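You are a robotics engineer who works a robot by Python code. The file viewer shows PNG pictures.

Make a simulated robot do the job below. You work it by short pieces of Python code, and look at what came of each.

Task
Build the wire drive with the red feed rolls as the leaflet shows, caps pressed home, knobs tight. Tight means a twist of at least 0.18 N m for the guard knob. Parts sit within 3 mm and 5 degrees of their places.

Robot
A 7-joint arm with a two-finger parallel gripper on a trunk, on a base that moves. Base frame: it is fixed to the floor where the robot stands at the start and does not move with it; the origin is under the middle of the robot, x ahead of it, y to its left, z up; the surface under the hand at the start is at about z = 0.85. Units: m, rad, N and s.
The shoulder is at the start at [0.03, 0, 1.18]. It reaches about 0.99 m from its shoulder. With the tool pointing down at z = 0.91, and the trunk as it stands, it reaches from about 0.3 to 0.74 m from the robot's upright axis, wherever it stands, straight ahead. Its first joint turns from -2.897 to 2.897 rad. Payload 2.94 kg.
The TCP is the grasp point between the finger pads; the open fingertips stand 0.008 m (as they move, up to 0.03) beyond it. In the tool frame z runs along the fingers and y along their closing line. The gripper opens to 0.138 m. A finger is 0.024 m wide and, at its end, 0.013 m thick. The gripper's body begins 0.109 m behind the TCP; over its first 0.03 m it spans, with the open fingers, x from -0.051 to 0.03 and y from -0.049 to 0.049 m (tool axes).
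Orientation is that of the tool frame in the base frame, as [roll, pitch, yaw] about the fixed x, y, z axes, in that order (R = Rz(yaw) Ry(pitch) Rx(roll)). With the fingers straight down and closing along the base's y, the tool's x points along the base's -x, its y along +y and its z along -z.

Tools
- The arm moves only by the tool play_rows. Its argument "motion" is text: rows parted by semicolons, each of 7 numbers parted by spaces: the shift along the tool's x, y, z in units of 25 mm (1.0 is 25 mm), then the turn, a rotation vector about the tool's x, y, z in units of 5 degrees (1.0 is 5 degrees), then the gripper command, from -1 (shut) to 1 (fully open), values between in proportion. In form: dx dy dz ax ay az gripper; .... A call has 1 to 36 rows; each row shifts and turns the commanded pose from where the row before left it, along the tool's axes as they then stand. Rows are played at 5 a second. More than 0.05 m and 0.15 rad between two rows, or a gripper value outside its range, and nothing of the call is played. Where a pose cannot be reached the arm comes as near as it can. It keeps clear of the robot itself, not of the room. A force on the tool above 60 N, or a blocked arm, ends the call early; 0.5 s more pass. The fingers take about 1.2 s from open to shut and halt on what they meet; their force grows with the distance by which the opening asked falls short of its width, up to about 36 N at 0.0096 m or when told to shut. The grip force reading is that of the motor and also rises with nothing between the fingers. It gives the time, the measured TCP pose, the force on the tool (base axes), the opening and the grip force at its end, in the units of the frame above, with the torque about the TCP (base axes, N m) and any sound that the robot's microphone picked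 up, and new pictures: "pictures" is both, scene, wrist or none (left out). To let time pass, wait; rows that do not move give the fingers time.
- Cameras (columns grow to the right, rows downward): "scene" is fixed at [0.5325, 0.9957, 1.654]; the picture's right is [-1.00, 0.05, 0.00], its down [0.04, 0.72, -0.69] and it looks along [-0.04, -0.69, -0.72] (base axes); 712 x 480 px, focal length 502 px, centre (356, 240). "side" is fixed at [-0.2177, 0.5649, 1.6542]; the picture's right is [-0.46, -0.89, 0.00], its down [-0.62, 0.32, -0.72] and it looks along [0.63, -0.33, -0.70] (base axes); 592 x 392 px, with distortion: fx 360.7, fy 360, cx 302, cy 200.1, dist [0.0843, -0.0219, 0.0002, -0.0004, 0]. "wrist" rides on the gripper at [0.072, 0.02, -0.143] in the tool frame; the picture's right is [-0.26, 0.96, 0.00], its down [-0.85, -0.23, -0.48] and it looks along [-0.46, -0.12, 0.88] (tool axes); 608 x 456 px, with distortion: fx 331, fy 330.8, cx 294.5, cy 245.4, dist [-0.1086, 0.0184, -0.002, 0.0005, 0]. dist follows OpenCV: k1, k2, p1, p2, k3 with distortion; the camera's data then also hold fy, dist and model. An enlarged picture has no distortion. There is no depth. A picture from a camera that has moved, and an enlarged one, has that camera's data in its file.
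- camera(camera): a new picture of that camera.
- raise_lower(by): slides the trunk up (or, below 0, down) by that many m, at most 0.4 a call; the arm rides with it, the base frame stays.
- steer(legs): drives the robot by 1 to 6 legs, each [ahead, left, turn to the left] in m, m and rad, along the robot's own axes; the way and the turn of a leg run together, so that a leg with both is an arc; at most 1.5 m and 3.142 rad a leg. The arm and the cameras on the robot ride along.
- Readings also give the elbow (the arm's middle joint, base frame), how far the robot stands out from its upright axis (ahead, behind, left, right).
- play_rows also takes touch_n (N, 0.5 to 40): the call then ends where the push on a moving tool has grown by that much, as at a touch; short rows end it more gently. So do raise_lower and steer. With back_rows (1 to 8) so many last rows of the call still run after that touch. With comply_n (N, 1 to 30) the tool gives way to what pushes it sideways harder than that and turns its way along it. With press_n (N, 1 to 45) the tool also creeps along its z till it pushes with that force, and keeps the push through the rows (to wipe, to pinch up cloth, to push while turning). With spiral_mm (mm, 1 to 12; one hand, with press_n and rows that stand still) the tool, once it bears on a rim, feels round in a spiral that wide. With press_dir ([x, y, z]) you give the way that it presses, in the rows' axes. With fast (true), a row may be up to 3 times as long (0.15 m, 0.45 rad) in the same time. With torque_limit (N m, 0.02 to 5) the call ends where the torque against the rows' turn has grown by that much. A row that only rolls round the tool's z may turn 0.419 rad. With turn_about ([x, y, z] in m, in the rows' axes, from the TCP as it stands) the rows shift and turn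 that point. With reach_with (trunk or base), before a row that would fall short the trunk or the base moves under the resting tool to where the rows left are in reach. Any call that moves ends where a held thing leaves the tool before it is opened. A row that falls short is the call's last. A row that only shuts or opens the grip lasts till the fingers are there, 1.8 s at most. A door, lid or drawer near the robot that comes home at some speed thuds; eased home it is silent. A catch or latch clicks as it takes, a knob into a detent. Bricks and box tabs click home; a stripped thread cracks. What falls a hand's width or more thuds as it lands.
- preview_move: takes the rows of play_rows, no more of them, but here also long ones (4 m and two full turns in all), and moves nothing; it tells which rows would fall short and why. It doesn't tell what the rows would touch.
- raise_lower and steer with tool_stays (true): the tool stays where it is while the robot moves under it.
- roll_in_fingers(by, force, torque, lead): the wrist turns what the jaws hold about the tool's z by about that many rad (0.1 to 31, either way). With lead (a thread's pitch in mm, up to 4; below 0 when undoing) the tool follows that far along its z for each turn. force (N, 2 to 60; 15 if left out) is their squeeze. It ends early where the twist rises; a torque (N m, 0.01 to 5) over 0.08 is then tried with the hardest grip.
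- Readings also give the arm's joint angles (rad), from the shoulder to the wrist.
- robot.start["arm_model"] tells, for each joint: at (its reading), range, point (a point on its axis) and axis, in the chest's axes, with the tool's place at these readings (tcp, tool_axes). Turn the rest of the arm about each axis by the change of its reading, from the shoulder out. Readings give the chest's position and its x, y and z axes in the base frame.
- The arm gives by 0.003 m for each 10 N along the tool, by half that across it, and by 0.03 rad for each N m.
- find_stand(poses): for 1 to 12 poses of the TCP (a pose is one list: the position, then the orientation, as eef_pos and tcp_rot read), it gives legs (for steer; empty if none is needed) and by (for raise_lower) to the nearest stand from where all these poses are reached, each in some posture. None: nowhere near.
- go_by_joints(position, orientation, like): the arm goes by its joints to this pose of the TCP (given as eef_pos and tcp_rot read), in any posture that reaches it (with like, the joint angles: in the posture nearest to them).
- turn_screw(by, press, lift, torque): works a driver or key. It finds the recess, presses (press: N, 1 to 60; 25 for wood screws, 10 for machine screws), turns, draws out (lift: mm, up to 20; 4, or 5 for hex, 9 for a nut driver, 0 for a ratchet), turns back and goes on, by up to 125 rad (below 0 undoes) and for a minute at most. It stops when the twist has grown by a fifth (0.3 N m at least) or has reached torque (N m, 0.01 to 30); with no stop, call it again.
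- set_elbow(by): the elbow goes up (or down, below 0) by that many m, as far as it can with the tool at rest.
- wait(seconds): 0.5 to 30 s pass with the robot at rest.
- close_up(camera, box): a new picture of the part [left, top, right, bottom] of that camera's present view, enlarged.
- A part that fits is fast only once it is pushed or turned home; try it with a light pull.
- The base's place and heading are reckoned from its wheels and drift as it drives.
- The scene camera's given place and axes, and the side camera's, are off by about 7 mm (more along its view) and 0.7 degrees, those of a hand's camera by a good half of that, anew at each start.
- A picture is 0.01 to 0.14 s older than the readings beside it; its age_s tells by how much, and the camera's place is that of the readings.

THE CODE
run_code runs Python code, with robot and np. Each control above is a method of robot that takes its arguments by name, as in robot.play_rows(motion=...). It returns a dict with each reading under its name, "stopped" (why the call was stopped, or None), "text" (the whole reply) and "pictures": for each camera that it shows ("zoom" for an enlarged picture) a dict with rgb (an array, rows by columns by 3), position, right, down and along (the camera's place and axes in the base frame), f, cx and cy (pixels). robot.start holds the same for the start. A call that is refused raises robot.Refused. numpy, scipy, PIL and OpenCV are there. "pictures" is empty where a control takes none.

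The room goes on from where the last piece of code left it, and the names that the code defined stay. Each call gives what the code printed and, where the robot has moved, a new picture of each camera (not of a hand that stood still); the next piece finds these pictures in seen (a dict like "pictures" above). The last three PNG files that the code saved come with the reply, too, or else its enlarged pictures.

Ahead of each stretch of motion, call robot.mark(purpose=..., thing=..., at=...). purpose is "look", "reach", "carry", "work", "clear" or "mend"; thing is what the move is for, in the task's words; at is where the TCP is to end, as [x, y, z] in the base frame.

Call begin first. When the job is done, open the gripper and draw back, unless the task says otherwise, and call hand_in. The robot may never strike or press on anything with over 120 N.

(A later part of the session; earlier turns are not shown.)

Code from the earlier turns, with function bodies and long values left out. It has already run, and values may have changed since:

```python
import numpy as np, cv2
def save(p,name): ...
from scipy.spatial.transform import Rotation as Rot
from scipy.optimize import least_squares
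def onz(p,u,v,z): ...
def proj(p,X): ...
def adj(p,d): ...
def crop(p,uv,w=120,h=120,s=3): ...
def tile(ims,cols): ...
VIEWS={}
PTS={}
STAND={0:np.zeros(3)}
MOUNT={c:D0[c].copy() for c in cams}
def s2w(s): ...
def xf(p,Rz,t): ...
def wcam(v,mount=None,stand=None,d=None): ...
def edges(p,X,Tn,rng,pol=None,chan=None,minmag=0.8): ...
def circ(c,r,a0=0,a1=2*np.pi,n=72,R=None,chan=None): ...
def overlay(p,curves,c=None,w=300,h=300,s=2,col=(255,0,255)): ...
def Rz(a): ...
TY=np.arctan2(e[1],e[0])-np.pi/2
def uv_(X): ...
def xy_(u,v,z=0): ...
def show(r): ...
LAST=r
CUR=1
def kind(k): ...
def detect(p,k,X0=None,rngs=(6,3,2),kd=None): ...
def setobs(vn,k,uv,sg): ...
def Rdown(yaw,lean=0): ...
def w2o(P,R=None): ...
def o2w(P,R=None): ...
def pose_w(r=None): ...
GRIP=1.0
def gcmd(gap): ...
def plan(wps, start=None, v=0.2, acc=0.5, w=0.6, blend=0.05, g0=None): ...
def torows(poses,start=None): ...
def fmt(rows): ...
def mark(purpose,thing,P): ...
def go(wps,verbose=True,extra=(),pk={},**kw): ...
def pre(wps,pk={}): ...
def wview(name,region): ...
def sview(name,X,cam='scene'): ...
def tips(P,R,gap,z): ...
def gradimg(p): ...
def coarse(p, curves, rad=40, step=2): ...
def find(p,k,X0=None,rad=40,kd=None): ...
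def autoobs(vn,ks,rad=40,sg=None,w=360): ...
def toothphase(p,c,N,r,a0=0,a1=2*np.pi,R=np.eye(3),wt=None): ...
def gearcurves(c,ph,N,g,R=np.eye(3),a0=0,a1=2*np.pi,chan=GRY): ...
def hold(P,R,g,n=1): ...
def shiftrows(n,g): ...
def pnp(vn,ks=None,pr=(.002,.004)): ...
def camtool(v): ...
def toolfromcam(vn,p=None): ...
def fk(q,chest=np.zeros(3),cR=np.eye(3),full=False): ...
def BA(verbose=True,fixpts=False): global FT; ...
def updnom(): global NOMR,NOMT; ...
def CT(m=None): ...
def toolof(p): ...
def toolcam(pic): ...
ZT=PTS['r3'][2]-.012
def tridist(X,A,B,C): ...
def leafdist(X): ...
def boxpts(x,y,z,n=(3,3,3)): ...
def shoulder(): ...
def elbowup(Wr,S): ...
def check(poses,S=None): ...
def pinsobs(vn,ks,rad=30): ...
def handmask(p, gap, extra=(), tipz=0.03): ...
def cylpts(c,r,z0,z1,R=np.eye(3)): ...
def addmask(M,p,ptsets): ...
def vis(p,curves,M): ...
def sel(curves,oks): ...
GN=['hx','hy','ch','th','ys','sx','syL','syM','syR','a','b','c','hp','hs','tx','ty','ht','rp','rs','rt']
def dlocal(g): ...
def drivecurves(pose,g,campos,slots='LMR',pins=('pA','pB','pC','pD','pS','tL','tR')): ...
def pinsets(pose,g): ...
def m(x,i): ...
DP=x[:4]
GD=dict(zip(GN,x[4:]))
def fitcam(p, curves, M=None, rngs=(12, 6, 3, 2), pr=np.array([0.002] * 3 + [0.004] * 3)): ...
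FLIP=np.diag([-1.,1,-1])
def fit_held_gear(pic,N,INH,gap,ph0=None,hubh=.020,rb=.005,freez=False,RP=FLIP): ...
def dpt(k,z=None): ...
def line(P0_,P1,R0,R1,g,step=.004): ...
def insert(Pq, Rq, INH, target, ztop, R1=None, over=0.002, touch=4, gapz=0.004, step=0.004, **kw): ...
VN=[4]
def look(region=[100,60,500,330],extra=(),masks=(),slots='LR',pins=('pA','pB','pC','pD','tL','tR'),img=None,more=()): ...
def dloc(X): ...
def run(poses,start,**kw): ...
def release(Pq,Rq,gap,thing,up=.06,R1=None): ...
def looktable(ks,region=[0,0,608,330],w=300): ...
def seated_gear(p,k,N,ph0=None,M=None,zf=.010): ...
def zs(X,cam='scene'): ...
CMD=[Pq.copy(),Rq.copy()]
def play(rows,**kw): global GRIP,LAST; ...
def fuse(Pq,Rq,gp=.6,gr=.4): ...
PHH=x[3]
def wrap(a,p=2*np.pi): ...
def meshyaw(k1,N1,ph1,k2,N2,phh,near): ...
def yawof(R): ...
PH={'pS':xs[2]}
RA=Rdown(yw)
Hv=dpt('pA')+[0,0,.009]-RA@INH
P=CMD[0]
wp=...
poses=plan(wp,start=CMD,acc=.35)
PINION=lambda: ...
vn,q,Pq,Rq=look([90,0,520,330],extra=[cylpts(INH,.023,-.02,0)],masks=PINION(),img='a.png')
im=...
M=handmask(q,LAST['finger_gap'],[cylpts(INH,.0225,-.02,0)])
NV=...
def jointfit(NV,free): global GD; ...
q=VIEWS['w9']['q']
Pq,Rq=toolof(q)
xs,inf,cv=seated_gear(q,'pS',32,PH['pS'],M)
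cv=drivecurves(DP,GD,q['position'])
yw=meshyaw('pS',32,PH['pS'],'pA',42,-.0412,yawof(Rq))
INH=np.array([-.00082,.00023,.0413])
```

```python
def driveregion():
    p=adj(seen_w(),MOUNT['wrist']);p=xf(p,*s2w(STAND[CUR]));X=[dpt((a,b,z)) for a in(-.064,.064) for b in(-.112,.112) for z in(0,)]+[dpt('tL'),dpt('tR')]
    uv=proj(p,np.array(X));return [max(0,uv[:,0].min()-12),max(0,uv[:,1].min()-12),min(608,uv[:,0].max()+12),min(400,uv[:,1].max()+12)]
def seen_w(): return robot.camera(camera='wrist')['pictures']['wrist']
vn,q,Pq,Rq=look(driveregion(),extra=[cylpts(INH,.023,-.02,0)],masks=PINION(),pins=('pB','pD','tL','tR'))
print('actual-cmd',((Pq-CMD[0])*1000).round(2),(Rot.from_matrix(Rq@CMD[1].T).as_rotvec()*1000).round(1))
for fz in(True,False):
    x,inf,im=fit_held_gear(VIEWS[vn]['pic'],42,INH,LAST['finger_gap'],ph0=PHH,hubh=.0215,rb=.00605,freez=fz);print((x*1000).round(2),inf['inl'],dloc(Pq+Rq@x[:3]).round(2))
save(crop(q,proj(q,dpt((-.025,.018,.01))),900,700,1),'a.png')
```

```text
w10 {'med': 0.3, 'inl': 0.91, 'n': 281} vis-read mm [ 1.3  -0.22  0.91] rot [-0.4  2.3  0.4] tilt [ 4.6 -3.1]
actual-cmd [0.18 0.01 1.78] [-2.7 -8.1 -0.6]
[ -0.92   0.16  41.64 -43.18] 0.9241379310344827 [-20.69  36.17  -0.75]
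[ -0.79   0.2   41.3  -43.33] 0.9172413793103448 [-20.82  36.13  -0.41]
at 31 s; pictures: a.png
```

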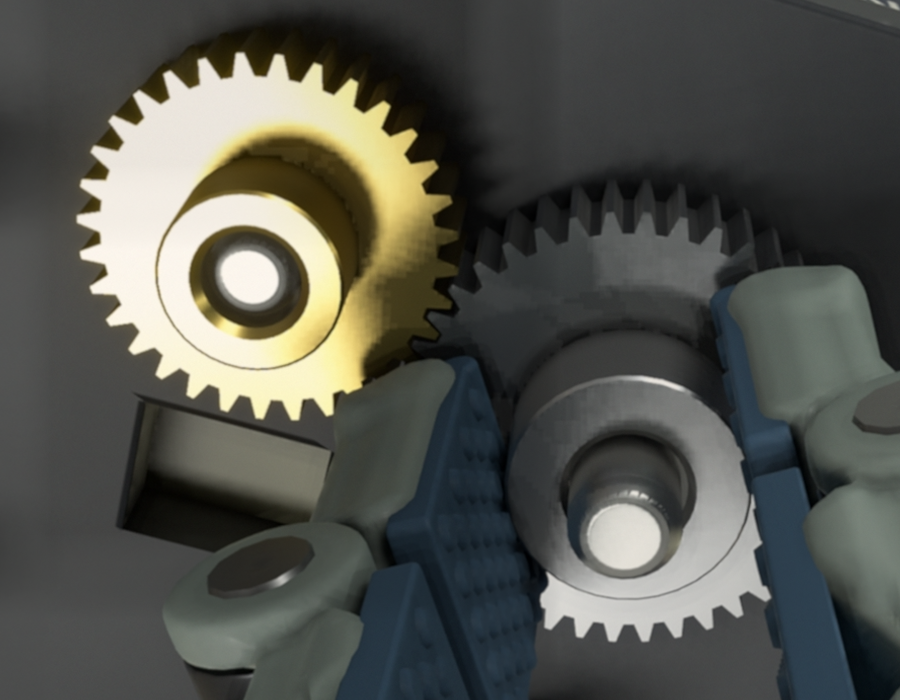

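```python
def reach(G,RG,gap,thing,via=(),up=1.01,gap0=None,h=.06,gapend=None,pk={}):
    P,R=CMD
    wp=[(np.r_[P[:2],up],R,GRIP)]+list(via)+[(np.r_[G[:2],G[2]+h] if h<.5 else np.r_[G[:2],h],RG,gcmd(gap)),(G,RG,gcmd(gapend or gap))]
    poses=plan(wp,start=CMD,**{**dict(acc=.35),**pk});check(poses);return poses
def hubgrip(k): return np.r_[PTS[k][:2],ZT+.0420]
G=hubgrip('g3');RG=Rdown(TY-.52)
r=release(CMD[0],CMD[1],.028,'grey gear');show(r)
poses=reach(G,RG,.04,'grey gear',via=[(xy_(.41,-.02,1.015),None if False else Rdown(TY-.35),gcmd(.036))],gapend=.036,h=.09)
mark('reach','grey gear',G);r=run(poses,CMD)
def gearintool(ph0=None,guess=None):
    VN[0]+=1;vn='w%d'%VN[0];wview(vn,[235,160,350,275]);pic=VIEWS[vn]['pic'];q=toolcam(pic);I=np.array([0,0,.042]) if guess is None else guess
    if guess is None:
        top=I+[0,0,-.0215];d=coarse(q,[circ(top,.0109,R=FLIP),circ(top,.00605,R=FLIP)],50);I=onz(q,*(proj(q,top)+d),top[2])+[0,0,.0215]
    best=None
    for ph in([ph0] if ph0 is not None else np.arange(4)*2*np.pi/42/4):
        x,inf,im=fit_held_gear(pic,42,I,LAST['finger_gap'],ph0=ph,hubh=.0215,rb=.00605,freez=True)
        if best is None or inf['inl']>best[1]['inl']: best=(x,inf,im)
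    x,inf,im=fit_held_gear(pic,42,best[0][:3],LAST['finger_gap'],ph0=best[0][3],hubh=.0215,rb=.00605,freez=True);print('gear in tool',(x*1000).round(2),inf['inl']);return x,inf,im
x,inf,im=gearintool();save(im,'a.png')
```

```text
t 32.5 pos [0.3538 0.3124 0.9444] rot [-3.137  0.005 -2.265] F [-1.0, 0.1, -0.2] Tq [0.02, 0.0, 0.01] gap 0.0275 gf 0.0 stop None
rows 18 clear: hand-leaflet 0.121 forearm-leaflet 0.260 wall 0.451 reach 0.322..0.555
t 36.6 pos [0.411  0.0058 0.8916] rot [3.141e+00 1.000e-03 2.949e+00] F [-0.3, 0.0, -0.3] Tq [0.03, 0.0, 0.0] gap 0.0357 gf 0.1 stop None
 rows 18 err mm [-3.06 -1.86  0.31] rot err [ 0.4 -1.1  0.1] elbow [0.329 0.131 1.393] J [1.084, 0.841, -0.18, 1.564, 0.197, 0.75, -0.833]
gear in tool [-3.13  0.94 42.36 -9.64] 1.0
at 37 s; pictures: scene, wrist, side, a.png
```

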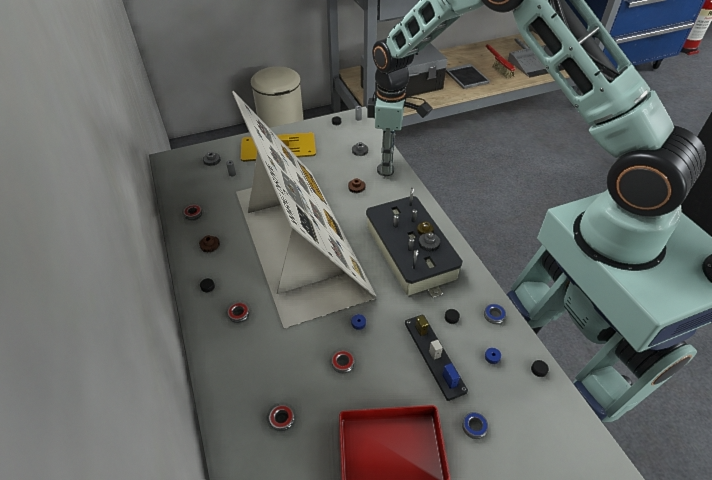

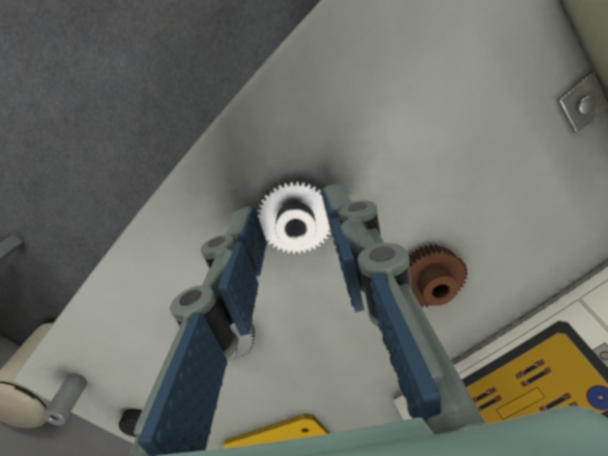

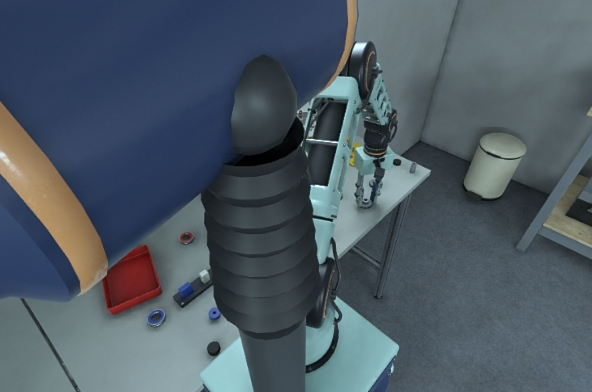

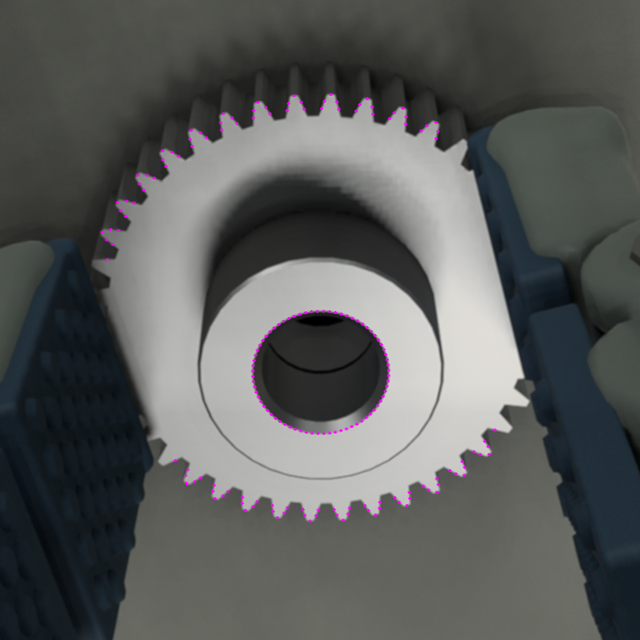

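```python
def alongray(X,dz):
    tc=CT()[1];d=np.array(X)-tc;return np.array(X)+d*dz/d[2]
def centre_close(I,zwant,gap_mid,gap_close,Xw=None):
    d=np.array([I[0],I[1]-.00023,I[2]-zwant])
    if Xw is not None:
        Pq=Xw-CMD[1]@I;Pm,Rm=pose_w();fuse(Pq,Rm,gp=.7,gr=.25)
    r=play([np.r_[d/.025,0,0,0,gcmd(gap_mid)],np.r_[np.zeros(6),gcmd(gap_close)]]);show(r);return r
I=alongray(x[:3],-.0005)
centre_close(I,.0413,.028,.0145,np.r_[PTS['g3'][:2],ZT])
x,inf,im=gearintool(ph0=x[3],guess=np.array([0,.0002,.0418]));INH=alongray(x[:3],-.0005);PHH=x[3];print(INH)
ps=zs(dpt('pS',.01));Ms=addmask(np.zeros(ps['rgb'].shape[:2],np.uint8),ps,[cylpts(dpt('pA',0),.012,.01,.03),cylpts(dpt('pS',0),.0085,.01,.02)])
xs,inf,cv=seated_gear(ps,'pS',32,PH['pS'],Ms);print(dloc(np.r_[xs[:2],DP[2]]),xs[2],inf['inl']);PH['pS']=xs[2]
yw=meshyaw('pS',32,PH['pS'],'pB',42,PHH,DP[3]-.52);print(yw-DP[3])
def carry(Hv,RA,thing,final,via=(),h0=.05,up=1.025,pk={}):
    P,R=CMD;wp=[(P+[0,0,h0] if h0<.5 else np.r_[P[:2],h0],R,None)]+list(via)+[(np.r_[Hv[:2],up],RA,None),(Hv,None,None)]
    poses=plan(wp,start=CMD,**{**dict(acc=.35),**pk});check(poses);mark('carry',thing,final);return poses
RA=Rdown(yw);Hv=dpt('pB')+[0,0,.008]-RA@INH
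assert .0205<LAST['finger_gap']<.023
r=run(carry(Hv,RA,'grey gear',dpt('pB',0)-RA@INH,h0=1.02),CMD)
def GEARM(k): return [cylpts(dpt(k,0),.023,0,.011),cylpts(dpt(k,0),.012,0,.023)]
vn,q,Pq,Rq=look(driveregion(),extra=[cylpts(INH,.023,-.02,0)],masks=PINION()+GEARM('pA'),slots='LMR',img='a.png');fuse(Pq,Rq)
x,inf,im=fit_held_gear(VIEWS[vn]['pic'],42,INH,LAST['finger_gap'],ph0=PHH,hubh=.0215,rb=.00605);print((x*1000).round(2),inf['inl'],dloc(Pq+Rq@x[:3]).round(2))
M=handmask(q,LAST['finger_gap'],[cylpts(INH,.0225,-.02,0)]);xs,inf,cv=seated_gear(q,'pS',32,PH['pS'],M);print(dloc(np.r_[xs[:2],DP[2]]),xs[2],inf['inl'])
save(tile([im,overlay(q,cv,dpt('pS',.01),640,640,1)],2),'b.png')
```

```text
actual-cmd [-3.06 -0.43 -0.14] [ 0.4 -1.1  0.1]
t 37.3 pos [0.4134 0.0068 0.8911] rot [-3.140e+00  1.000e-03  2.949e+00] F [0.1, -0.5, 0.8] Tq [0.0, 0.0, 0.02] gap 0.0217 gf 23.5 stop None
gear in tool [-0.55  0.21 42.21  3.42] 0.9675324675324676
[-0.00035443  0.00026091  0.04171059]
[-30.00170345   0.44058097   0.        ] 0.08198462451126659 0.9902912621359223
-0.5816737155350282
rows 13 clear: hand-leaflet 0.136 forearm-leaflet 0.269 wall 0.451 reach 0.377..0.559
t 40.4 pos [0.3791 0.2448 0.9832] rot [3.139 0.    2.885] F [-0.1, -0.2, -1.5] Tq [0.02, 0.02, 0.01] gap 0.0217 gf 21.9 stop None
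 rows 13 err mm [ 0.82  0.31 -1.03] rot err [ 2.5 -0.6  0.6] elbow [0.3   0.297 1.518] J [0.689, 0.291, -0.19, 2.218, 0.093, 0.639, -0.367]
w13 {'med': 0.22, 'inl': 0.94, 'n': 204} vis-read mm [ 0.22  0.31 -0.22] rot [0.4 0.7 0.1] tilt [0.8 2.7]
actual-cmd [ 1.04  0.63 -1.25] [2.9 0.1 0.7]
[ -0.13   0.25  41.71 -18.57] 0.7708333333333334 [-19.78 -35.22  36.65]
[-30.11771073   0.20075659   0.        ] 0.08148158362236996 0.9938650306748467
at 40 s; pictures: scene, wrist, side, a.png, b.png
```

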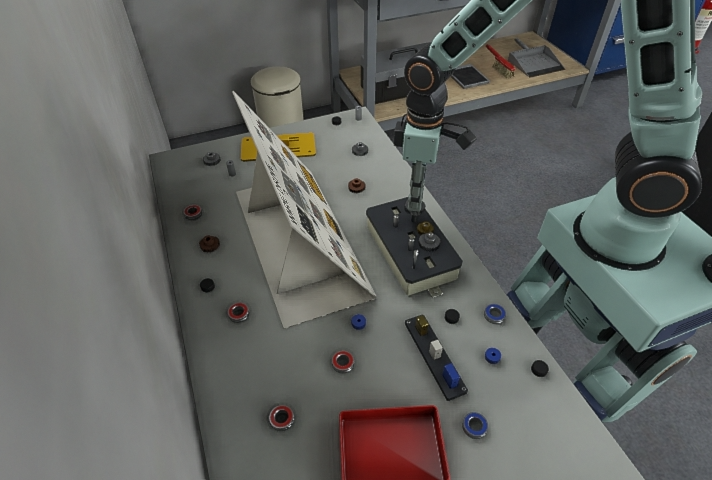

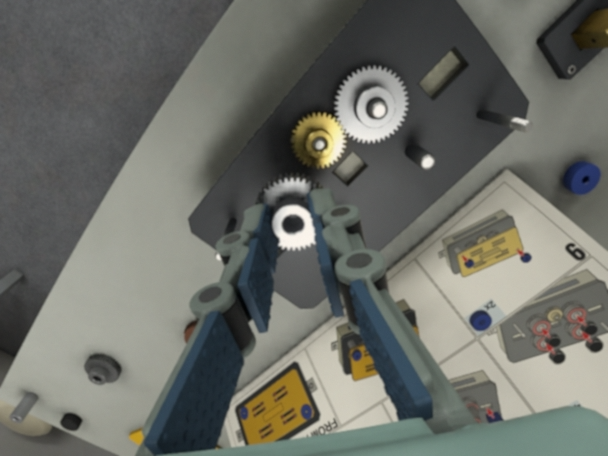

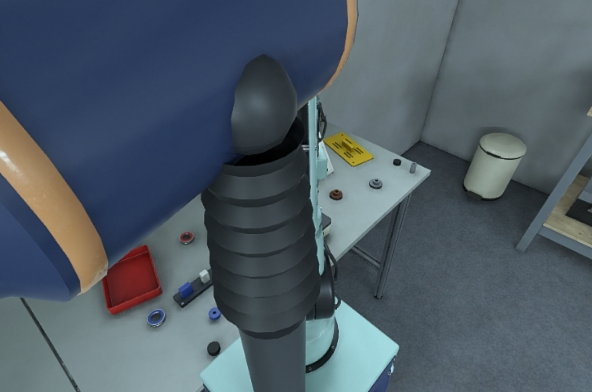

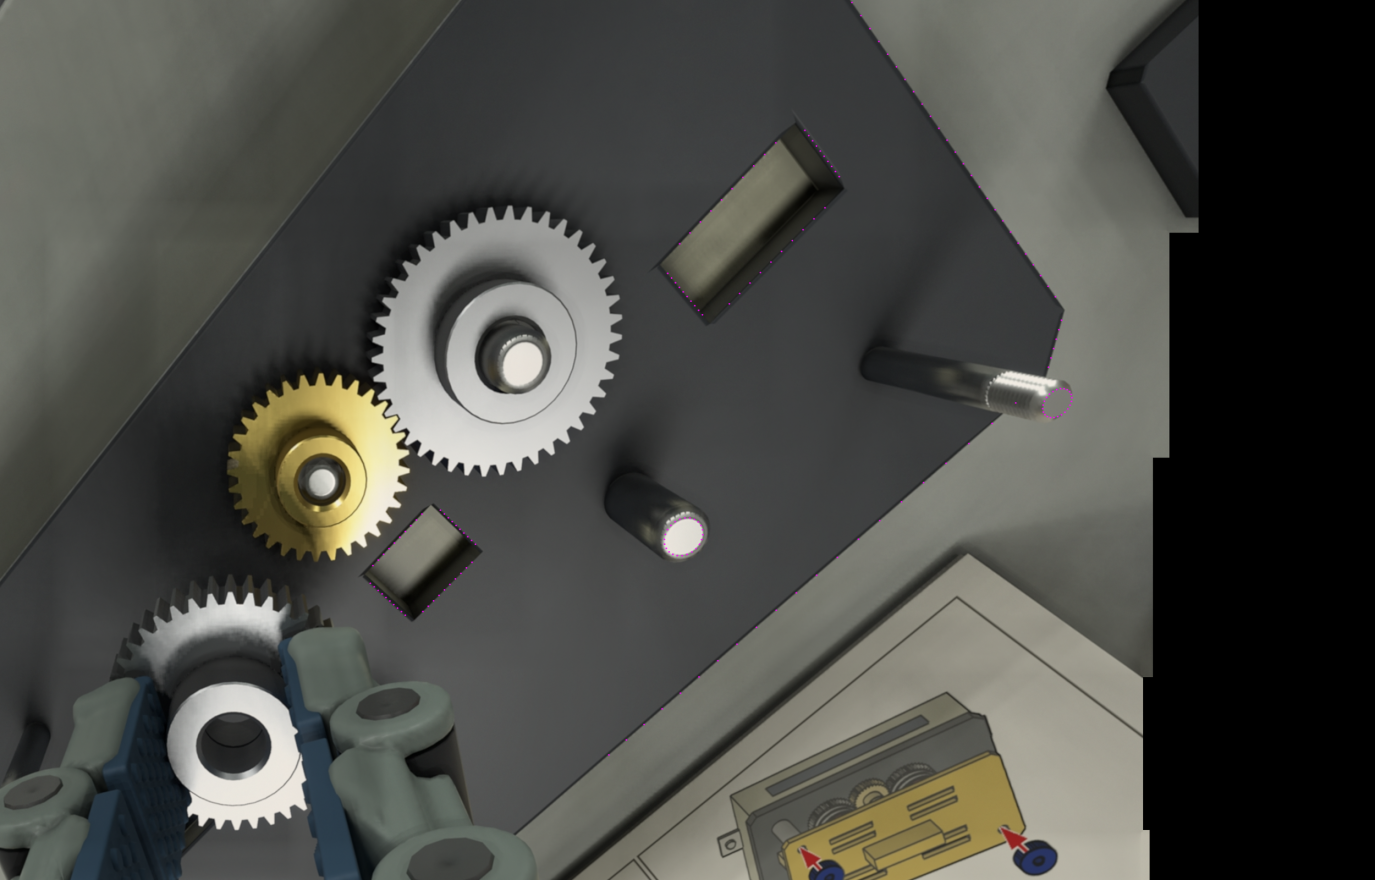

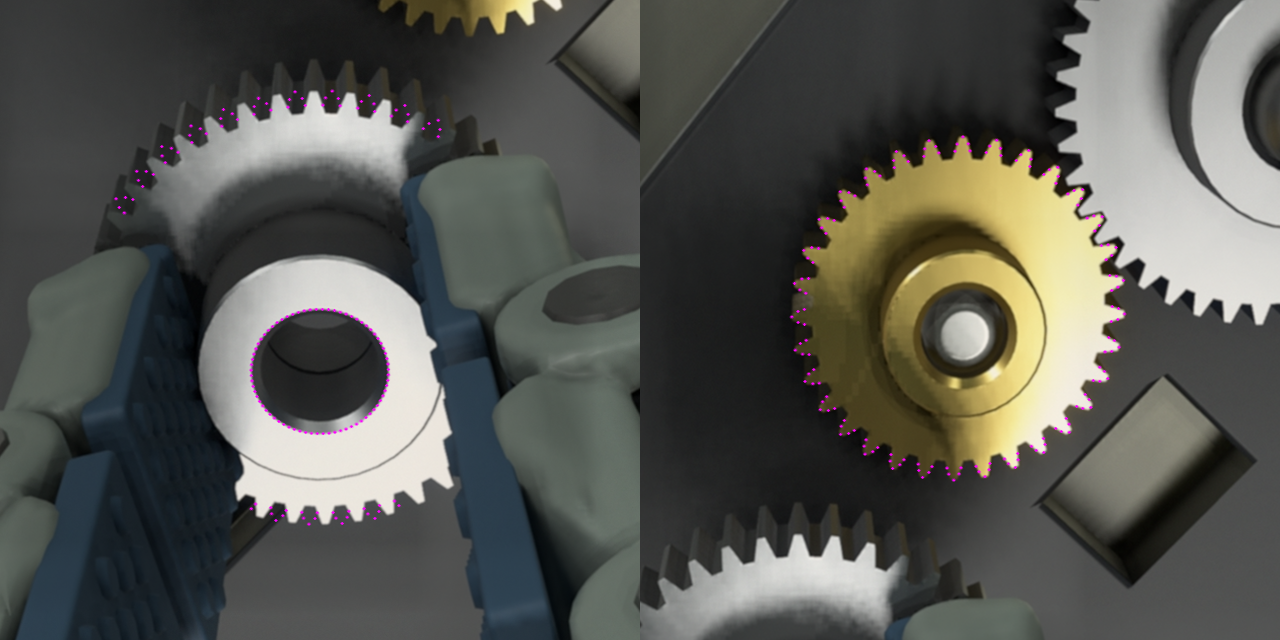

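```python
def refit_gear(pic,I,gap):
    best=None
    for ph in np.arange(6)*2*np.pi/42/6:
        x,inf,im=fit_held_gear(pic,42,I,gap,ph0=ph,hubh=.0215,rb=.00605,freez=True);print('  ',(x*1000).round(2),round(inf['inl'],2),inf['n'])
        if best is None or inf['inl']*inf['n']>best[1]['inl']*best[1]['n']: best=(x,inf,im)
    return best
x,inf,im=refit_gear(VIEWS[vn]['pic'],INH,.0217)
x2,inf2,im2=refit_gear(VIEWS['w12']['pic'],INH,.0217)
save(tile([im,im2],2),'a.png')
```

```text
[ -0.25   0.22  41.98 -18.6 ] 0.76 144
   [-0.27  0.21 42.04 56.25] 0.99 155
   [-0.27  0.21 42.03 56.22] 0.99 158
   [-0.27  0.21 42.03 56.24] 0.99 159
   [ -0.21   0.23  41.89 130.34] 0.74 145
   [ -0.2    0.24  41.87 131.81] 0.77 146
   [-0.55  0.21 42.21  3.48] 0.97 155
   [-0.55  0.21 42.19  3.44] 0.96 155
   [-0.39  0.26 41.82 80.73] 0.68 145
   [-0.38  0.26 41.8  80.51] 0.69 144
   [-0.34  0.27 41.72 80.17] 0.71 143
   [ -0.55   0.21  42.19 153.09] 0.96 156
at 40 s; pictures: a.png
```

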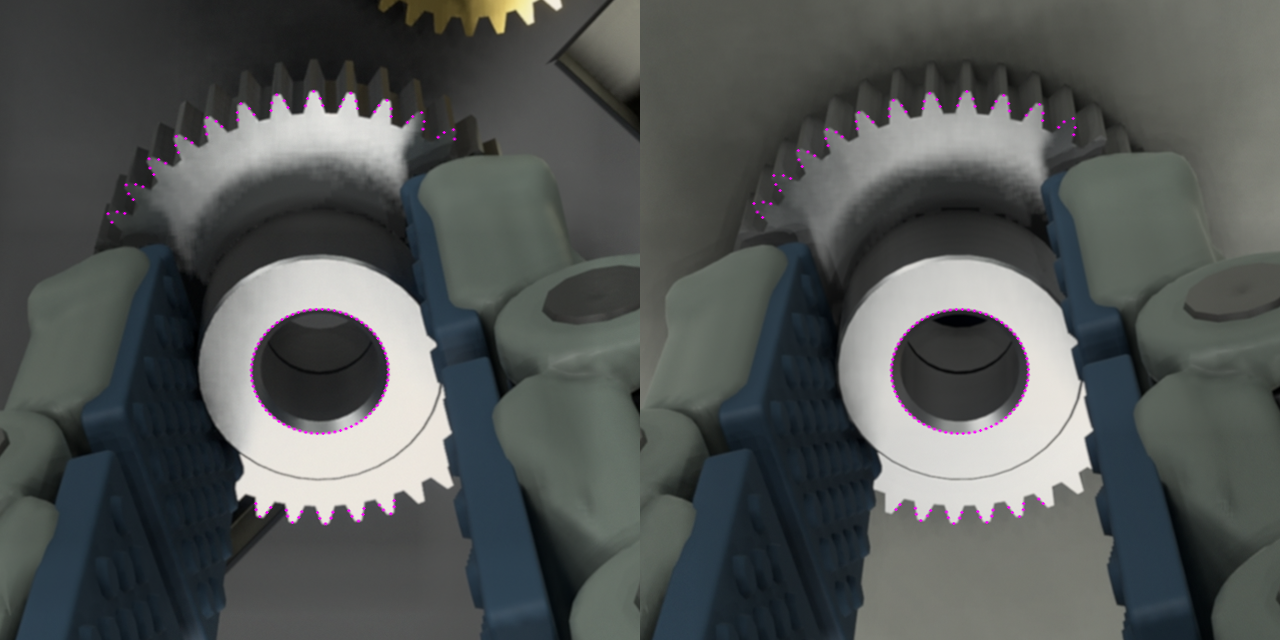

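```python
PH['pS']=xs[2];PHH=x[3];INH=alongray(x[:3],-.0005)
yw=meshyaw('pS',32,PH['pS'],'pB',42,PHH,yawof(Rq));print(yw-yawof(Rq),yw-DP[3])
r=insert(Pq,Rq,INH,dpt('pB',0),dpt('pB')[2],R1=Rdown(yw),touch=7,over=.002,gapz=.003)
vn,q,Pq,Rq=look(driveregion(),extra=[cylpts(INH,.023,-.02,0)],masks=PINION()+GEARM('pA'),slots='LMR',pins=('pA','pC','tL','tR'))
x,inf,im=fit_held_gear(VIEWS[vn]['pic'],42,INH,LAST['finger_gap'],ph0=PHH,hubh=.0215,rb=.00605);print((x*1000).round(2),inf['inl'],dloc(Pq+Rq@x[:3]).round(2))
save(crop(q,proj(q,dpt((-.025,-.018,.01))),900,700,1),'a.png')
```

```text
-0.05312068358298422 -0.6341149566797591
t 42.9 pos [0.3791 0.2445 0.9458] rot [ 3.139e+00 -2.000e-03  2.831e+00] F [-3.3, -1.3, -0.2] Tq [0.04, 0.08, -0.01] gap 0.0217 gf 22.2 stop None
went down 37.4 of 36.8 mm to seat
w14 {'med': 0.32, 'inl': 0.94, 'n': 195} vis-read mm [-0.23 -0.41  0.25] rot [ 0.  -0.7  0.2] tilt [0.6 3.1]
[-3.000e-02  2.600e-01  4.153e+01  6.188e+01] 0.8807947019867549 [-20.61 -35.99  -0.1 ]
at 43 s; pictures: scene, wrist, side, a.png
```

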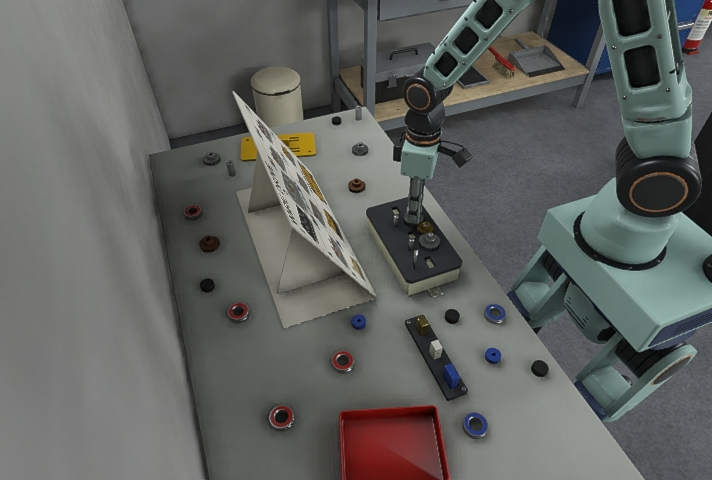

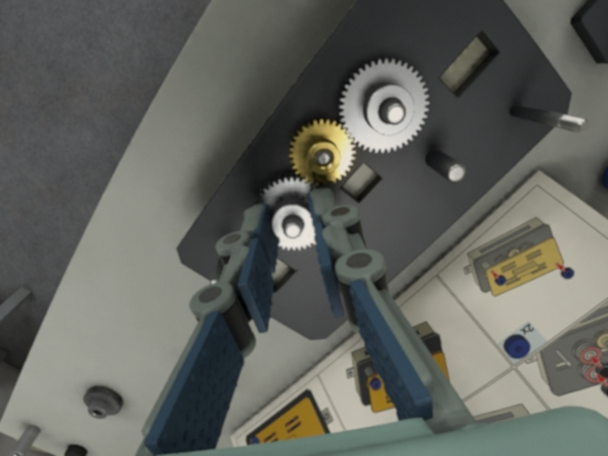

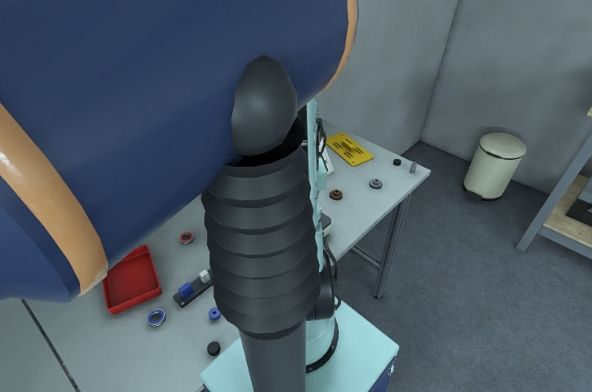

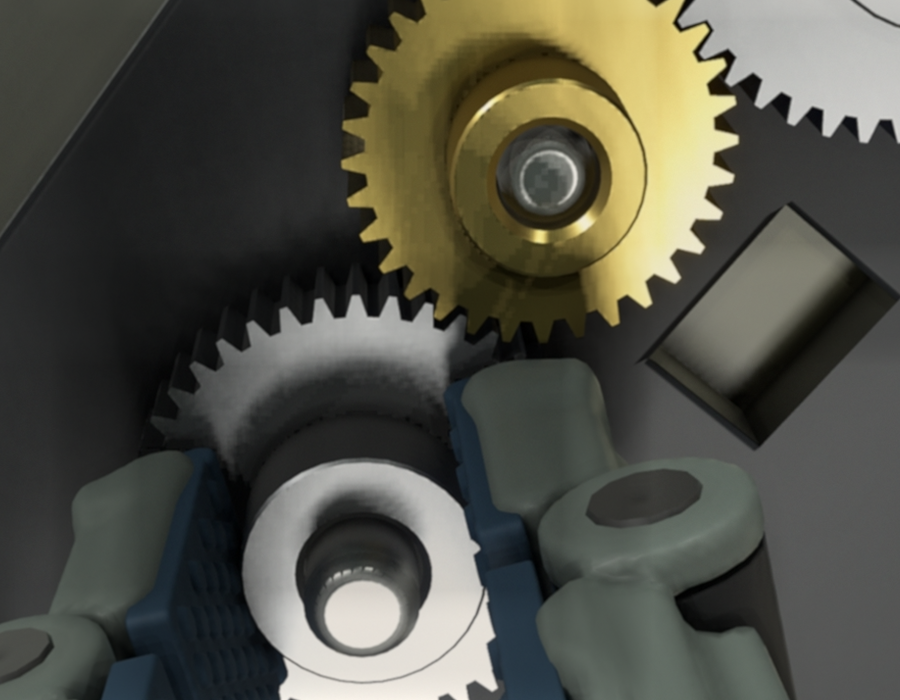

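```python
def refit_gear(pic,I,gap):
    best=None
    for ph in np.arange(4)*2*np.pi/42/4:
        x,inf,im=fit_held_gear(pic,42,I,gap,ph0=ph,hubh=.0215,rb=.00605,freez=True)
        if best is None or inf['inl']*inf['n']>best[1]['inl']*best[1]['n']: best=(x,inf,im)
    print('gear in tool',(best[0]*1000).round(2),round(best[1]['inl'],2));return best
G=hubgrip('g2');RG=Rdown(TY-.45)
r=release(CMD[0],CMD[1],.028,'grey gear');show(r)
poses=reach(G,RG,.04,'grey gear',via=[(xy_(.43,-.06,1.015),RG,gcmd(.036))],gapend=.036,h=.09)
mark('reach','grey gear',G);r=run(poses,CMD)
x,inf,im=gearintool();save(im,'a.png');assert inf['inl']>.9
I=alongray(x[:3],-.0005)
centre_close(I,.0413,.028,.0145,np.r_[PTS['g2'][:2],ZT])
x,inf,im=gearintool(guess=np.array([0,.0002,.0418]));INH=alongray(x[:3],-.0005);PHH=x[3];print(INH)
def scene_phase(k,N,others=()):
    ps=zs(dpt(k,.01));Ms=addmask(np.zeros(ps['rgb'].shape[:2],np.uint8),ps,[cylpts(dpt(j,0),.0115,.01,.03) for j in(k,)+tuple(others)]);best=None
    for ph in np.arange(4)*2*np.pi/N/4:
        xs,inf,cv=seated_gear(ps,k,N,ph,Ms);sc=np.mean(np.concatenate([d[3] for d in inf['data'][0]]))
        if best is None or sc>best[0]: best=(sc,xs,inf,cv)
    print(k,dloc(np.r_[best[1][:2],DP[2]]).round(2),best[1][2],best[2]['inl']);return best[1][2],overlay(ps,best[3],dpt(k,.01),160,160,4)
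PH['pB'],im2=scene_phase('pB',42,('pS',));save(tile([im,im2],2),'a.png')
yw=meshyaw('pB',42,PH['pB'],'pD',42,PHH,DP[3]-.2);print(yw-DP[3])
RA=Rdown(yw);Hv=dpt('pD')+[0,0,.008]-RA@INH
assert .0205<LAST['finger_gap']<.023
r=run(carry(Hv,RA,'grey gear',dpt('pD',0)-RA@INH,h0=1.02),CMD)
vn,q,Pq,Rq=look(driveregion(),extra=[cylpts(INH,.023,-.02,0)],masks=PINION()+GEARM('pA')+GEARM('pB'),slots='LMR',img='b.png');fuse(Pq,Rq)
x,inf,im=refit_gear(VIEWS[vn]['pic'],INH,LAST['finger_gap']);print(dloc(Pq+Rq@alongray(x[:3],-.0005)).round(2))
M=handmask(q,LAST['finger_gap'],[cylpts(INH,.0225,-.02,0)]);xs,inf,cv=seated_gear(q,'pB',42,PH['pB'],M);print(dloc(np.r_[xs[:2],DP[2]]),xs[2],inf['inl'])
save(tile([im,overlay(q,cv,dpt('pB',.01),640,640,1)],2),'c.png')
```

```text
t 43.6 pos [0.3796 0.2445 0.9458] rot [-3.137e+00  3.000e-03  2.832e+00] F [-0.9, 1.0, 0.5] Tq [-0.02, -0.02, -0.01] gap 0.0283 gf 0.0 stop None
rows 15 clear: hand-leaflet 0.116 forearm-leaflet 0.246 wall 0.451 reach 0.372..0.659
t 47.2 pos [ 0.4729 -0.0779  0.8937] rot [3.141 0.004 3.019] F [0.0, 0.3, 0.0] Tq [-0.03, 0.0, -0.03] gap 0.0362 gf 0.0 stop None
 rows 15 err mm [-0.73  0.47  2.41] rot err [ 0.1 -4.   0.1] elbow [0.335 0.082 1.308] J [1.134, 1.114, -0.171, 0.991, 0.182, 1.049, -0.857]
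gear in tool [  0.07  -2.12  44.06 -29.65] 1.0
actual-cmd [0.51 2.02 1.56] [ 0.1 -4.   0.1]
t 47.9 pos [ 0.4726 -0.0786  0.8919] rot [3.141 0.004 3.019] F [1.4, -0.1, 0.9] Tq [-0.02, 0.01, 0.02] gap 0.0218 gf 23.7 stop None
gear in tool [ -0.27   0.2   42.55 107.74] 0.9483870967741935
[-7.38244552e-05  2.51700416e-04  4.20532492e-02]
pB [-20.56 -35.77   0.  ] 0.05969035712808742 1.0
-0.2096175903833697
rows 16 clear: hand-leaflet 0.113 forearm-leaflet 0.242 wall 0.408 reach 0.405..0.662
t 51.6 pos [0.4175 0.2565 0.9843] rot [ 3.140e+00  1.000e-03 -3.028e+00] F [0.1, -0.1, -1.5] Tq [-0.02, -0.03, 0.04] gap 0.0218 gf 24.0 stop None
 rows 16 err mm [-0.59 -1.17 -0.27] rot err [ 1.7 -0.8 -1.3] elbow [0.317 0.288 1.51 ] J [0.696, 0.344, -0.103, 2.126, 0.059, 0.675, -0.628]
w17 {'med': 0.4, 'inl': 0.94, 'n': 309} vis-read mm [0.24 0.2  0.25] rot [ 1.1  1.  -2.2] tilt [0.8 2.7]
actual-cmd [-0.34 -0.97 -0.03] [ 2.8  0.2 -3.5]
gear in tool [ -0.17   0.19  42.4  106.83] 0.97
[ 20.11 -36.39  38.02]
[-20.65547493 -35.98613225   0.        ] 0.0600633581546522 1.0
at 52 s; pictures: scene, wrist, side, a.png, b.png, c.png
```

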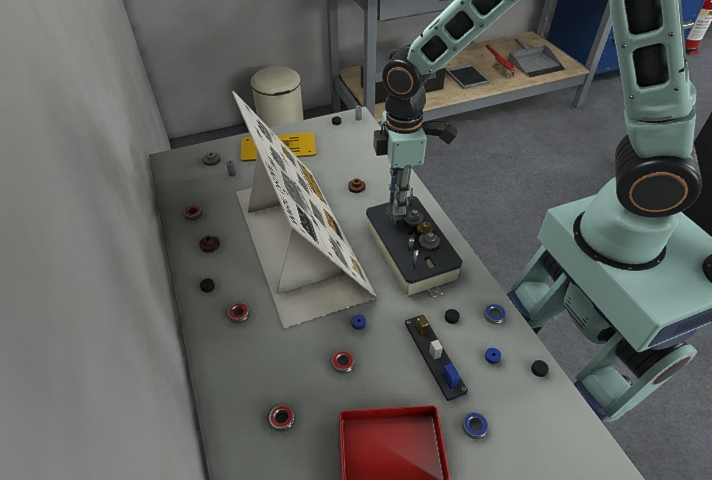

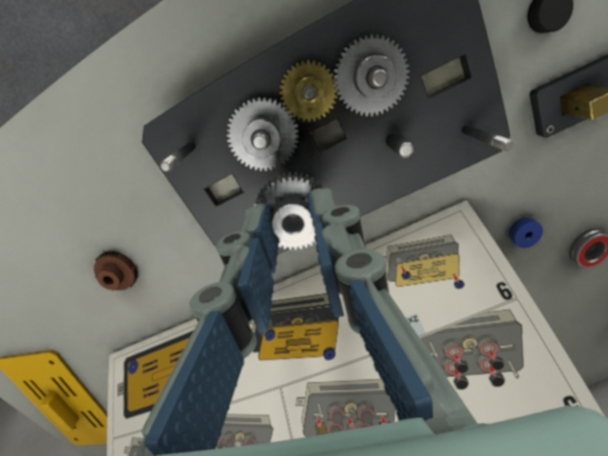

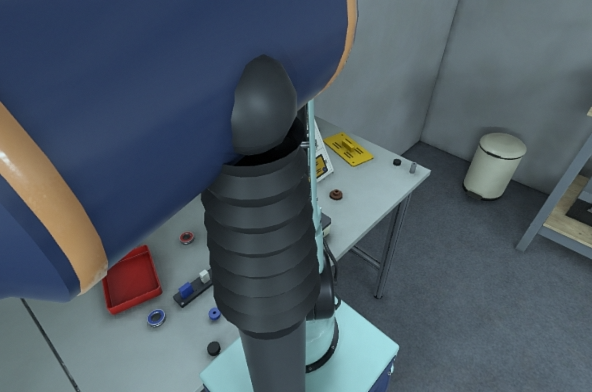

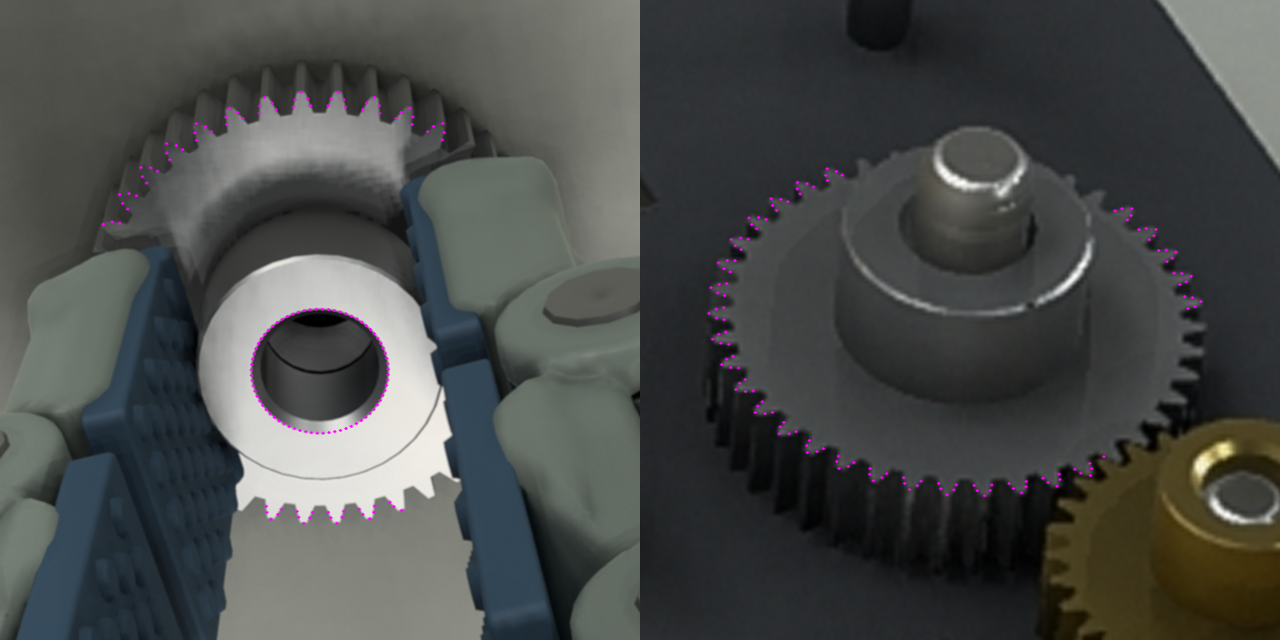

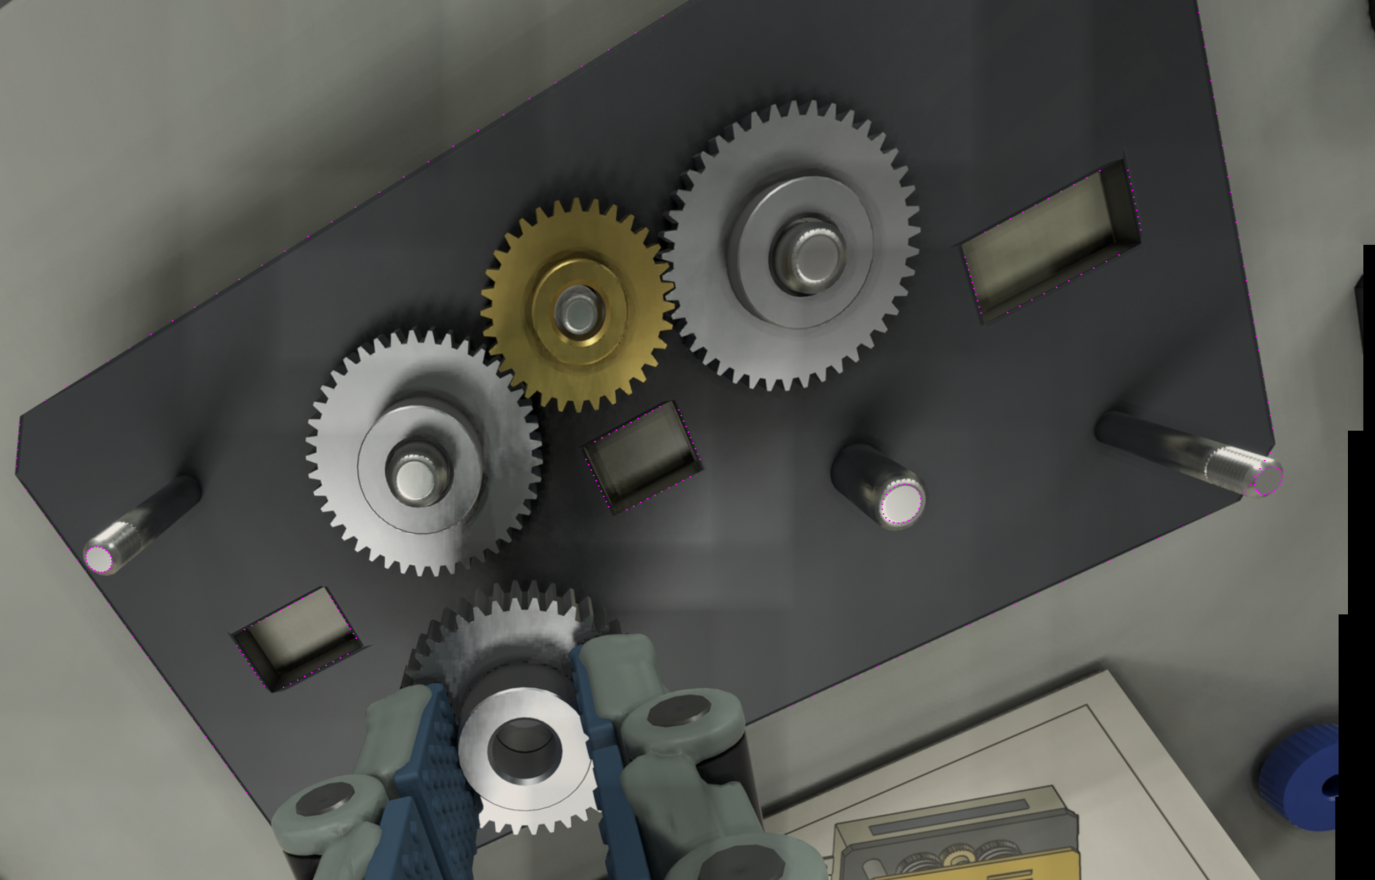

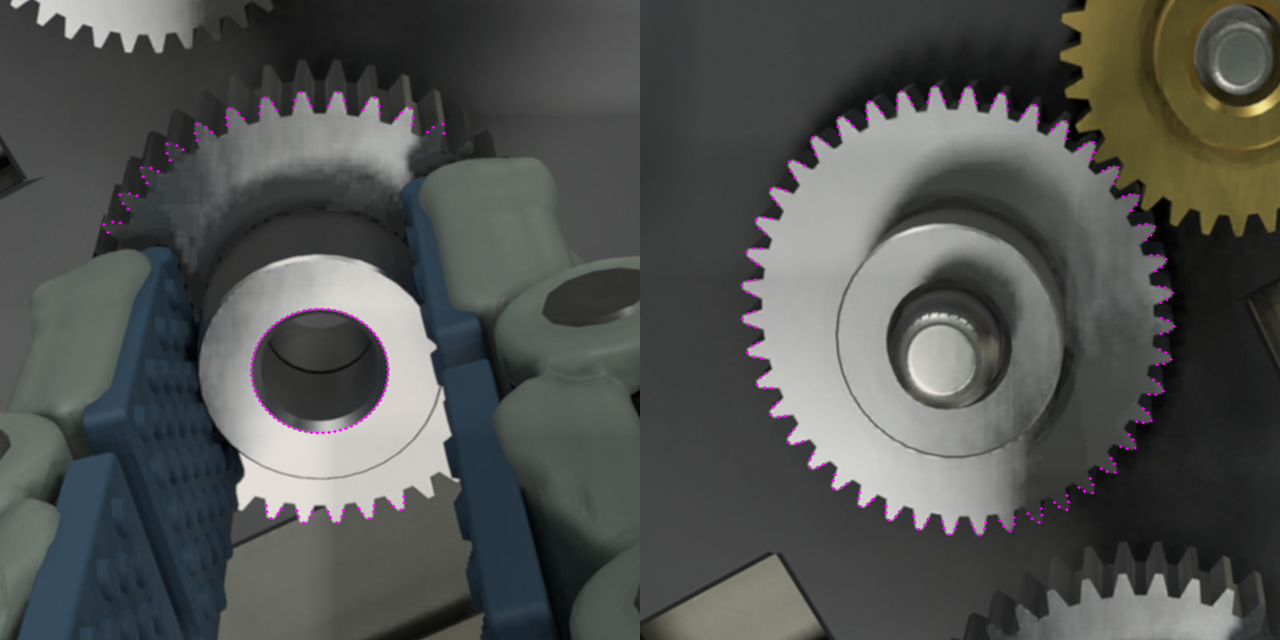

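```python
PH['pB']=xs[2];PHH=x[3];INH=alongray(x[:3],-.0005)
yw=meshyaw('pB',42,PH['pB'],'pD',42,PHH,yawof(Rq));print(yw-yawof(Rq),yw-DP[3])
r=insert(Pq,Rq,INH,dpt('pD',0),dpt('pD')[2],R1=Rdown(yw),touch=7,over=.002,gapz=.003)
vn,q,Pq,Rq=look(driveregion(),extra=[cylpts(INH,.023,-.02,0)],masks=PINION()+GEARM('pA')+GEARM('pB'),slots='LMR',pins=('pA','pC','tL','tR'))
x,inf,im=refit_gear(VIEWS[vn]['pic'],INH,LAST['finger_gap']);print(dloc(Pq+Rq@alongray(x[:3],-.0005)).round(2))
save(crop(q,proj(q,dpt((0,-.03,.01))),900,700,1),'a.png')
```

```text
0.003998507111303409 -0.20907792138886144
t 54.1 pos [0.4184 0.2582 0.9468] rot [-3.134e+00  3.000e-03 -3.022e+00] F [0.4, -1.6, 5.7] Tq [0.02, 0.01, 0.0] gap 0.0211 gf 24.0 stop None
went down 37.5 of 38.0 mm to seat
w18 {'med': 0.48, 'inl': 0.93, 'n': 296} vis-read mm [ 0.01 -0.19 -0.49] rot [2.  1.5 1.1] tilt [ 0.6 -5.7]
gear in tool [ -0.14   0.2   42.27 104.26] 0.88
[ 21.12 -35.69  -0.09]
at 54 s; pictures: scene, wrist, side, a.png
```

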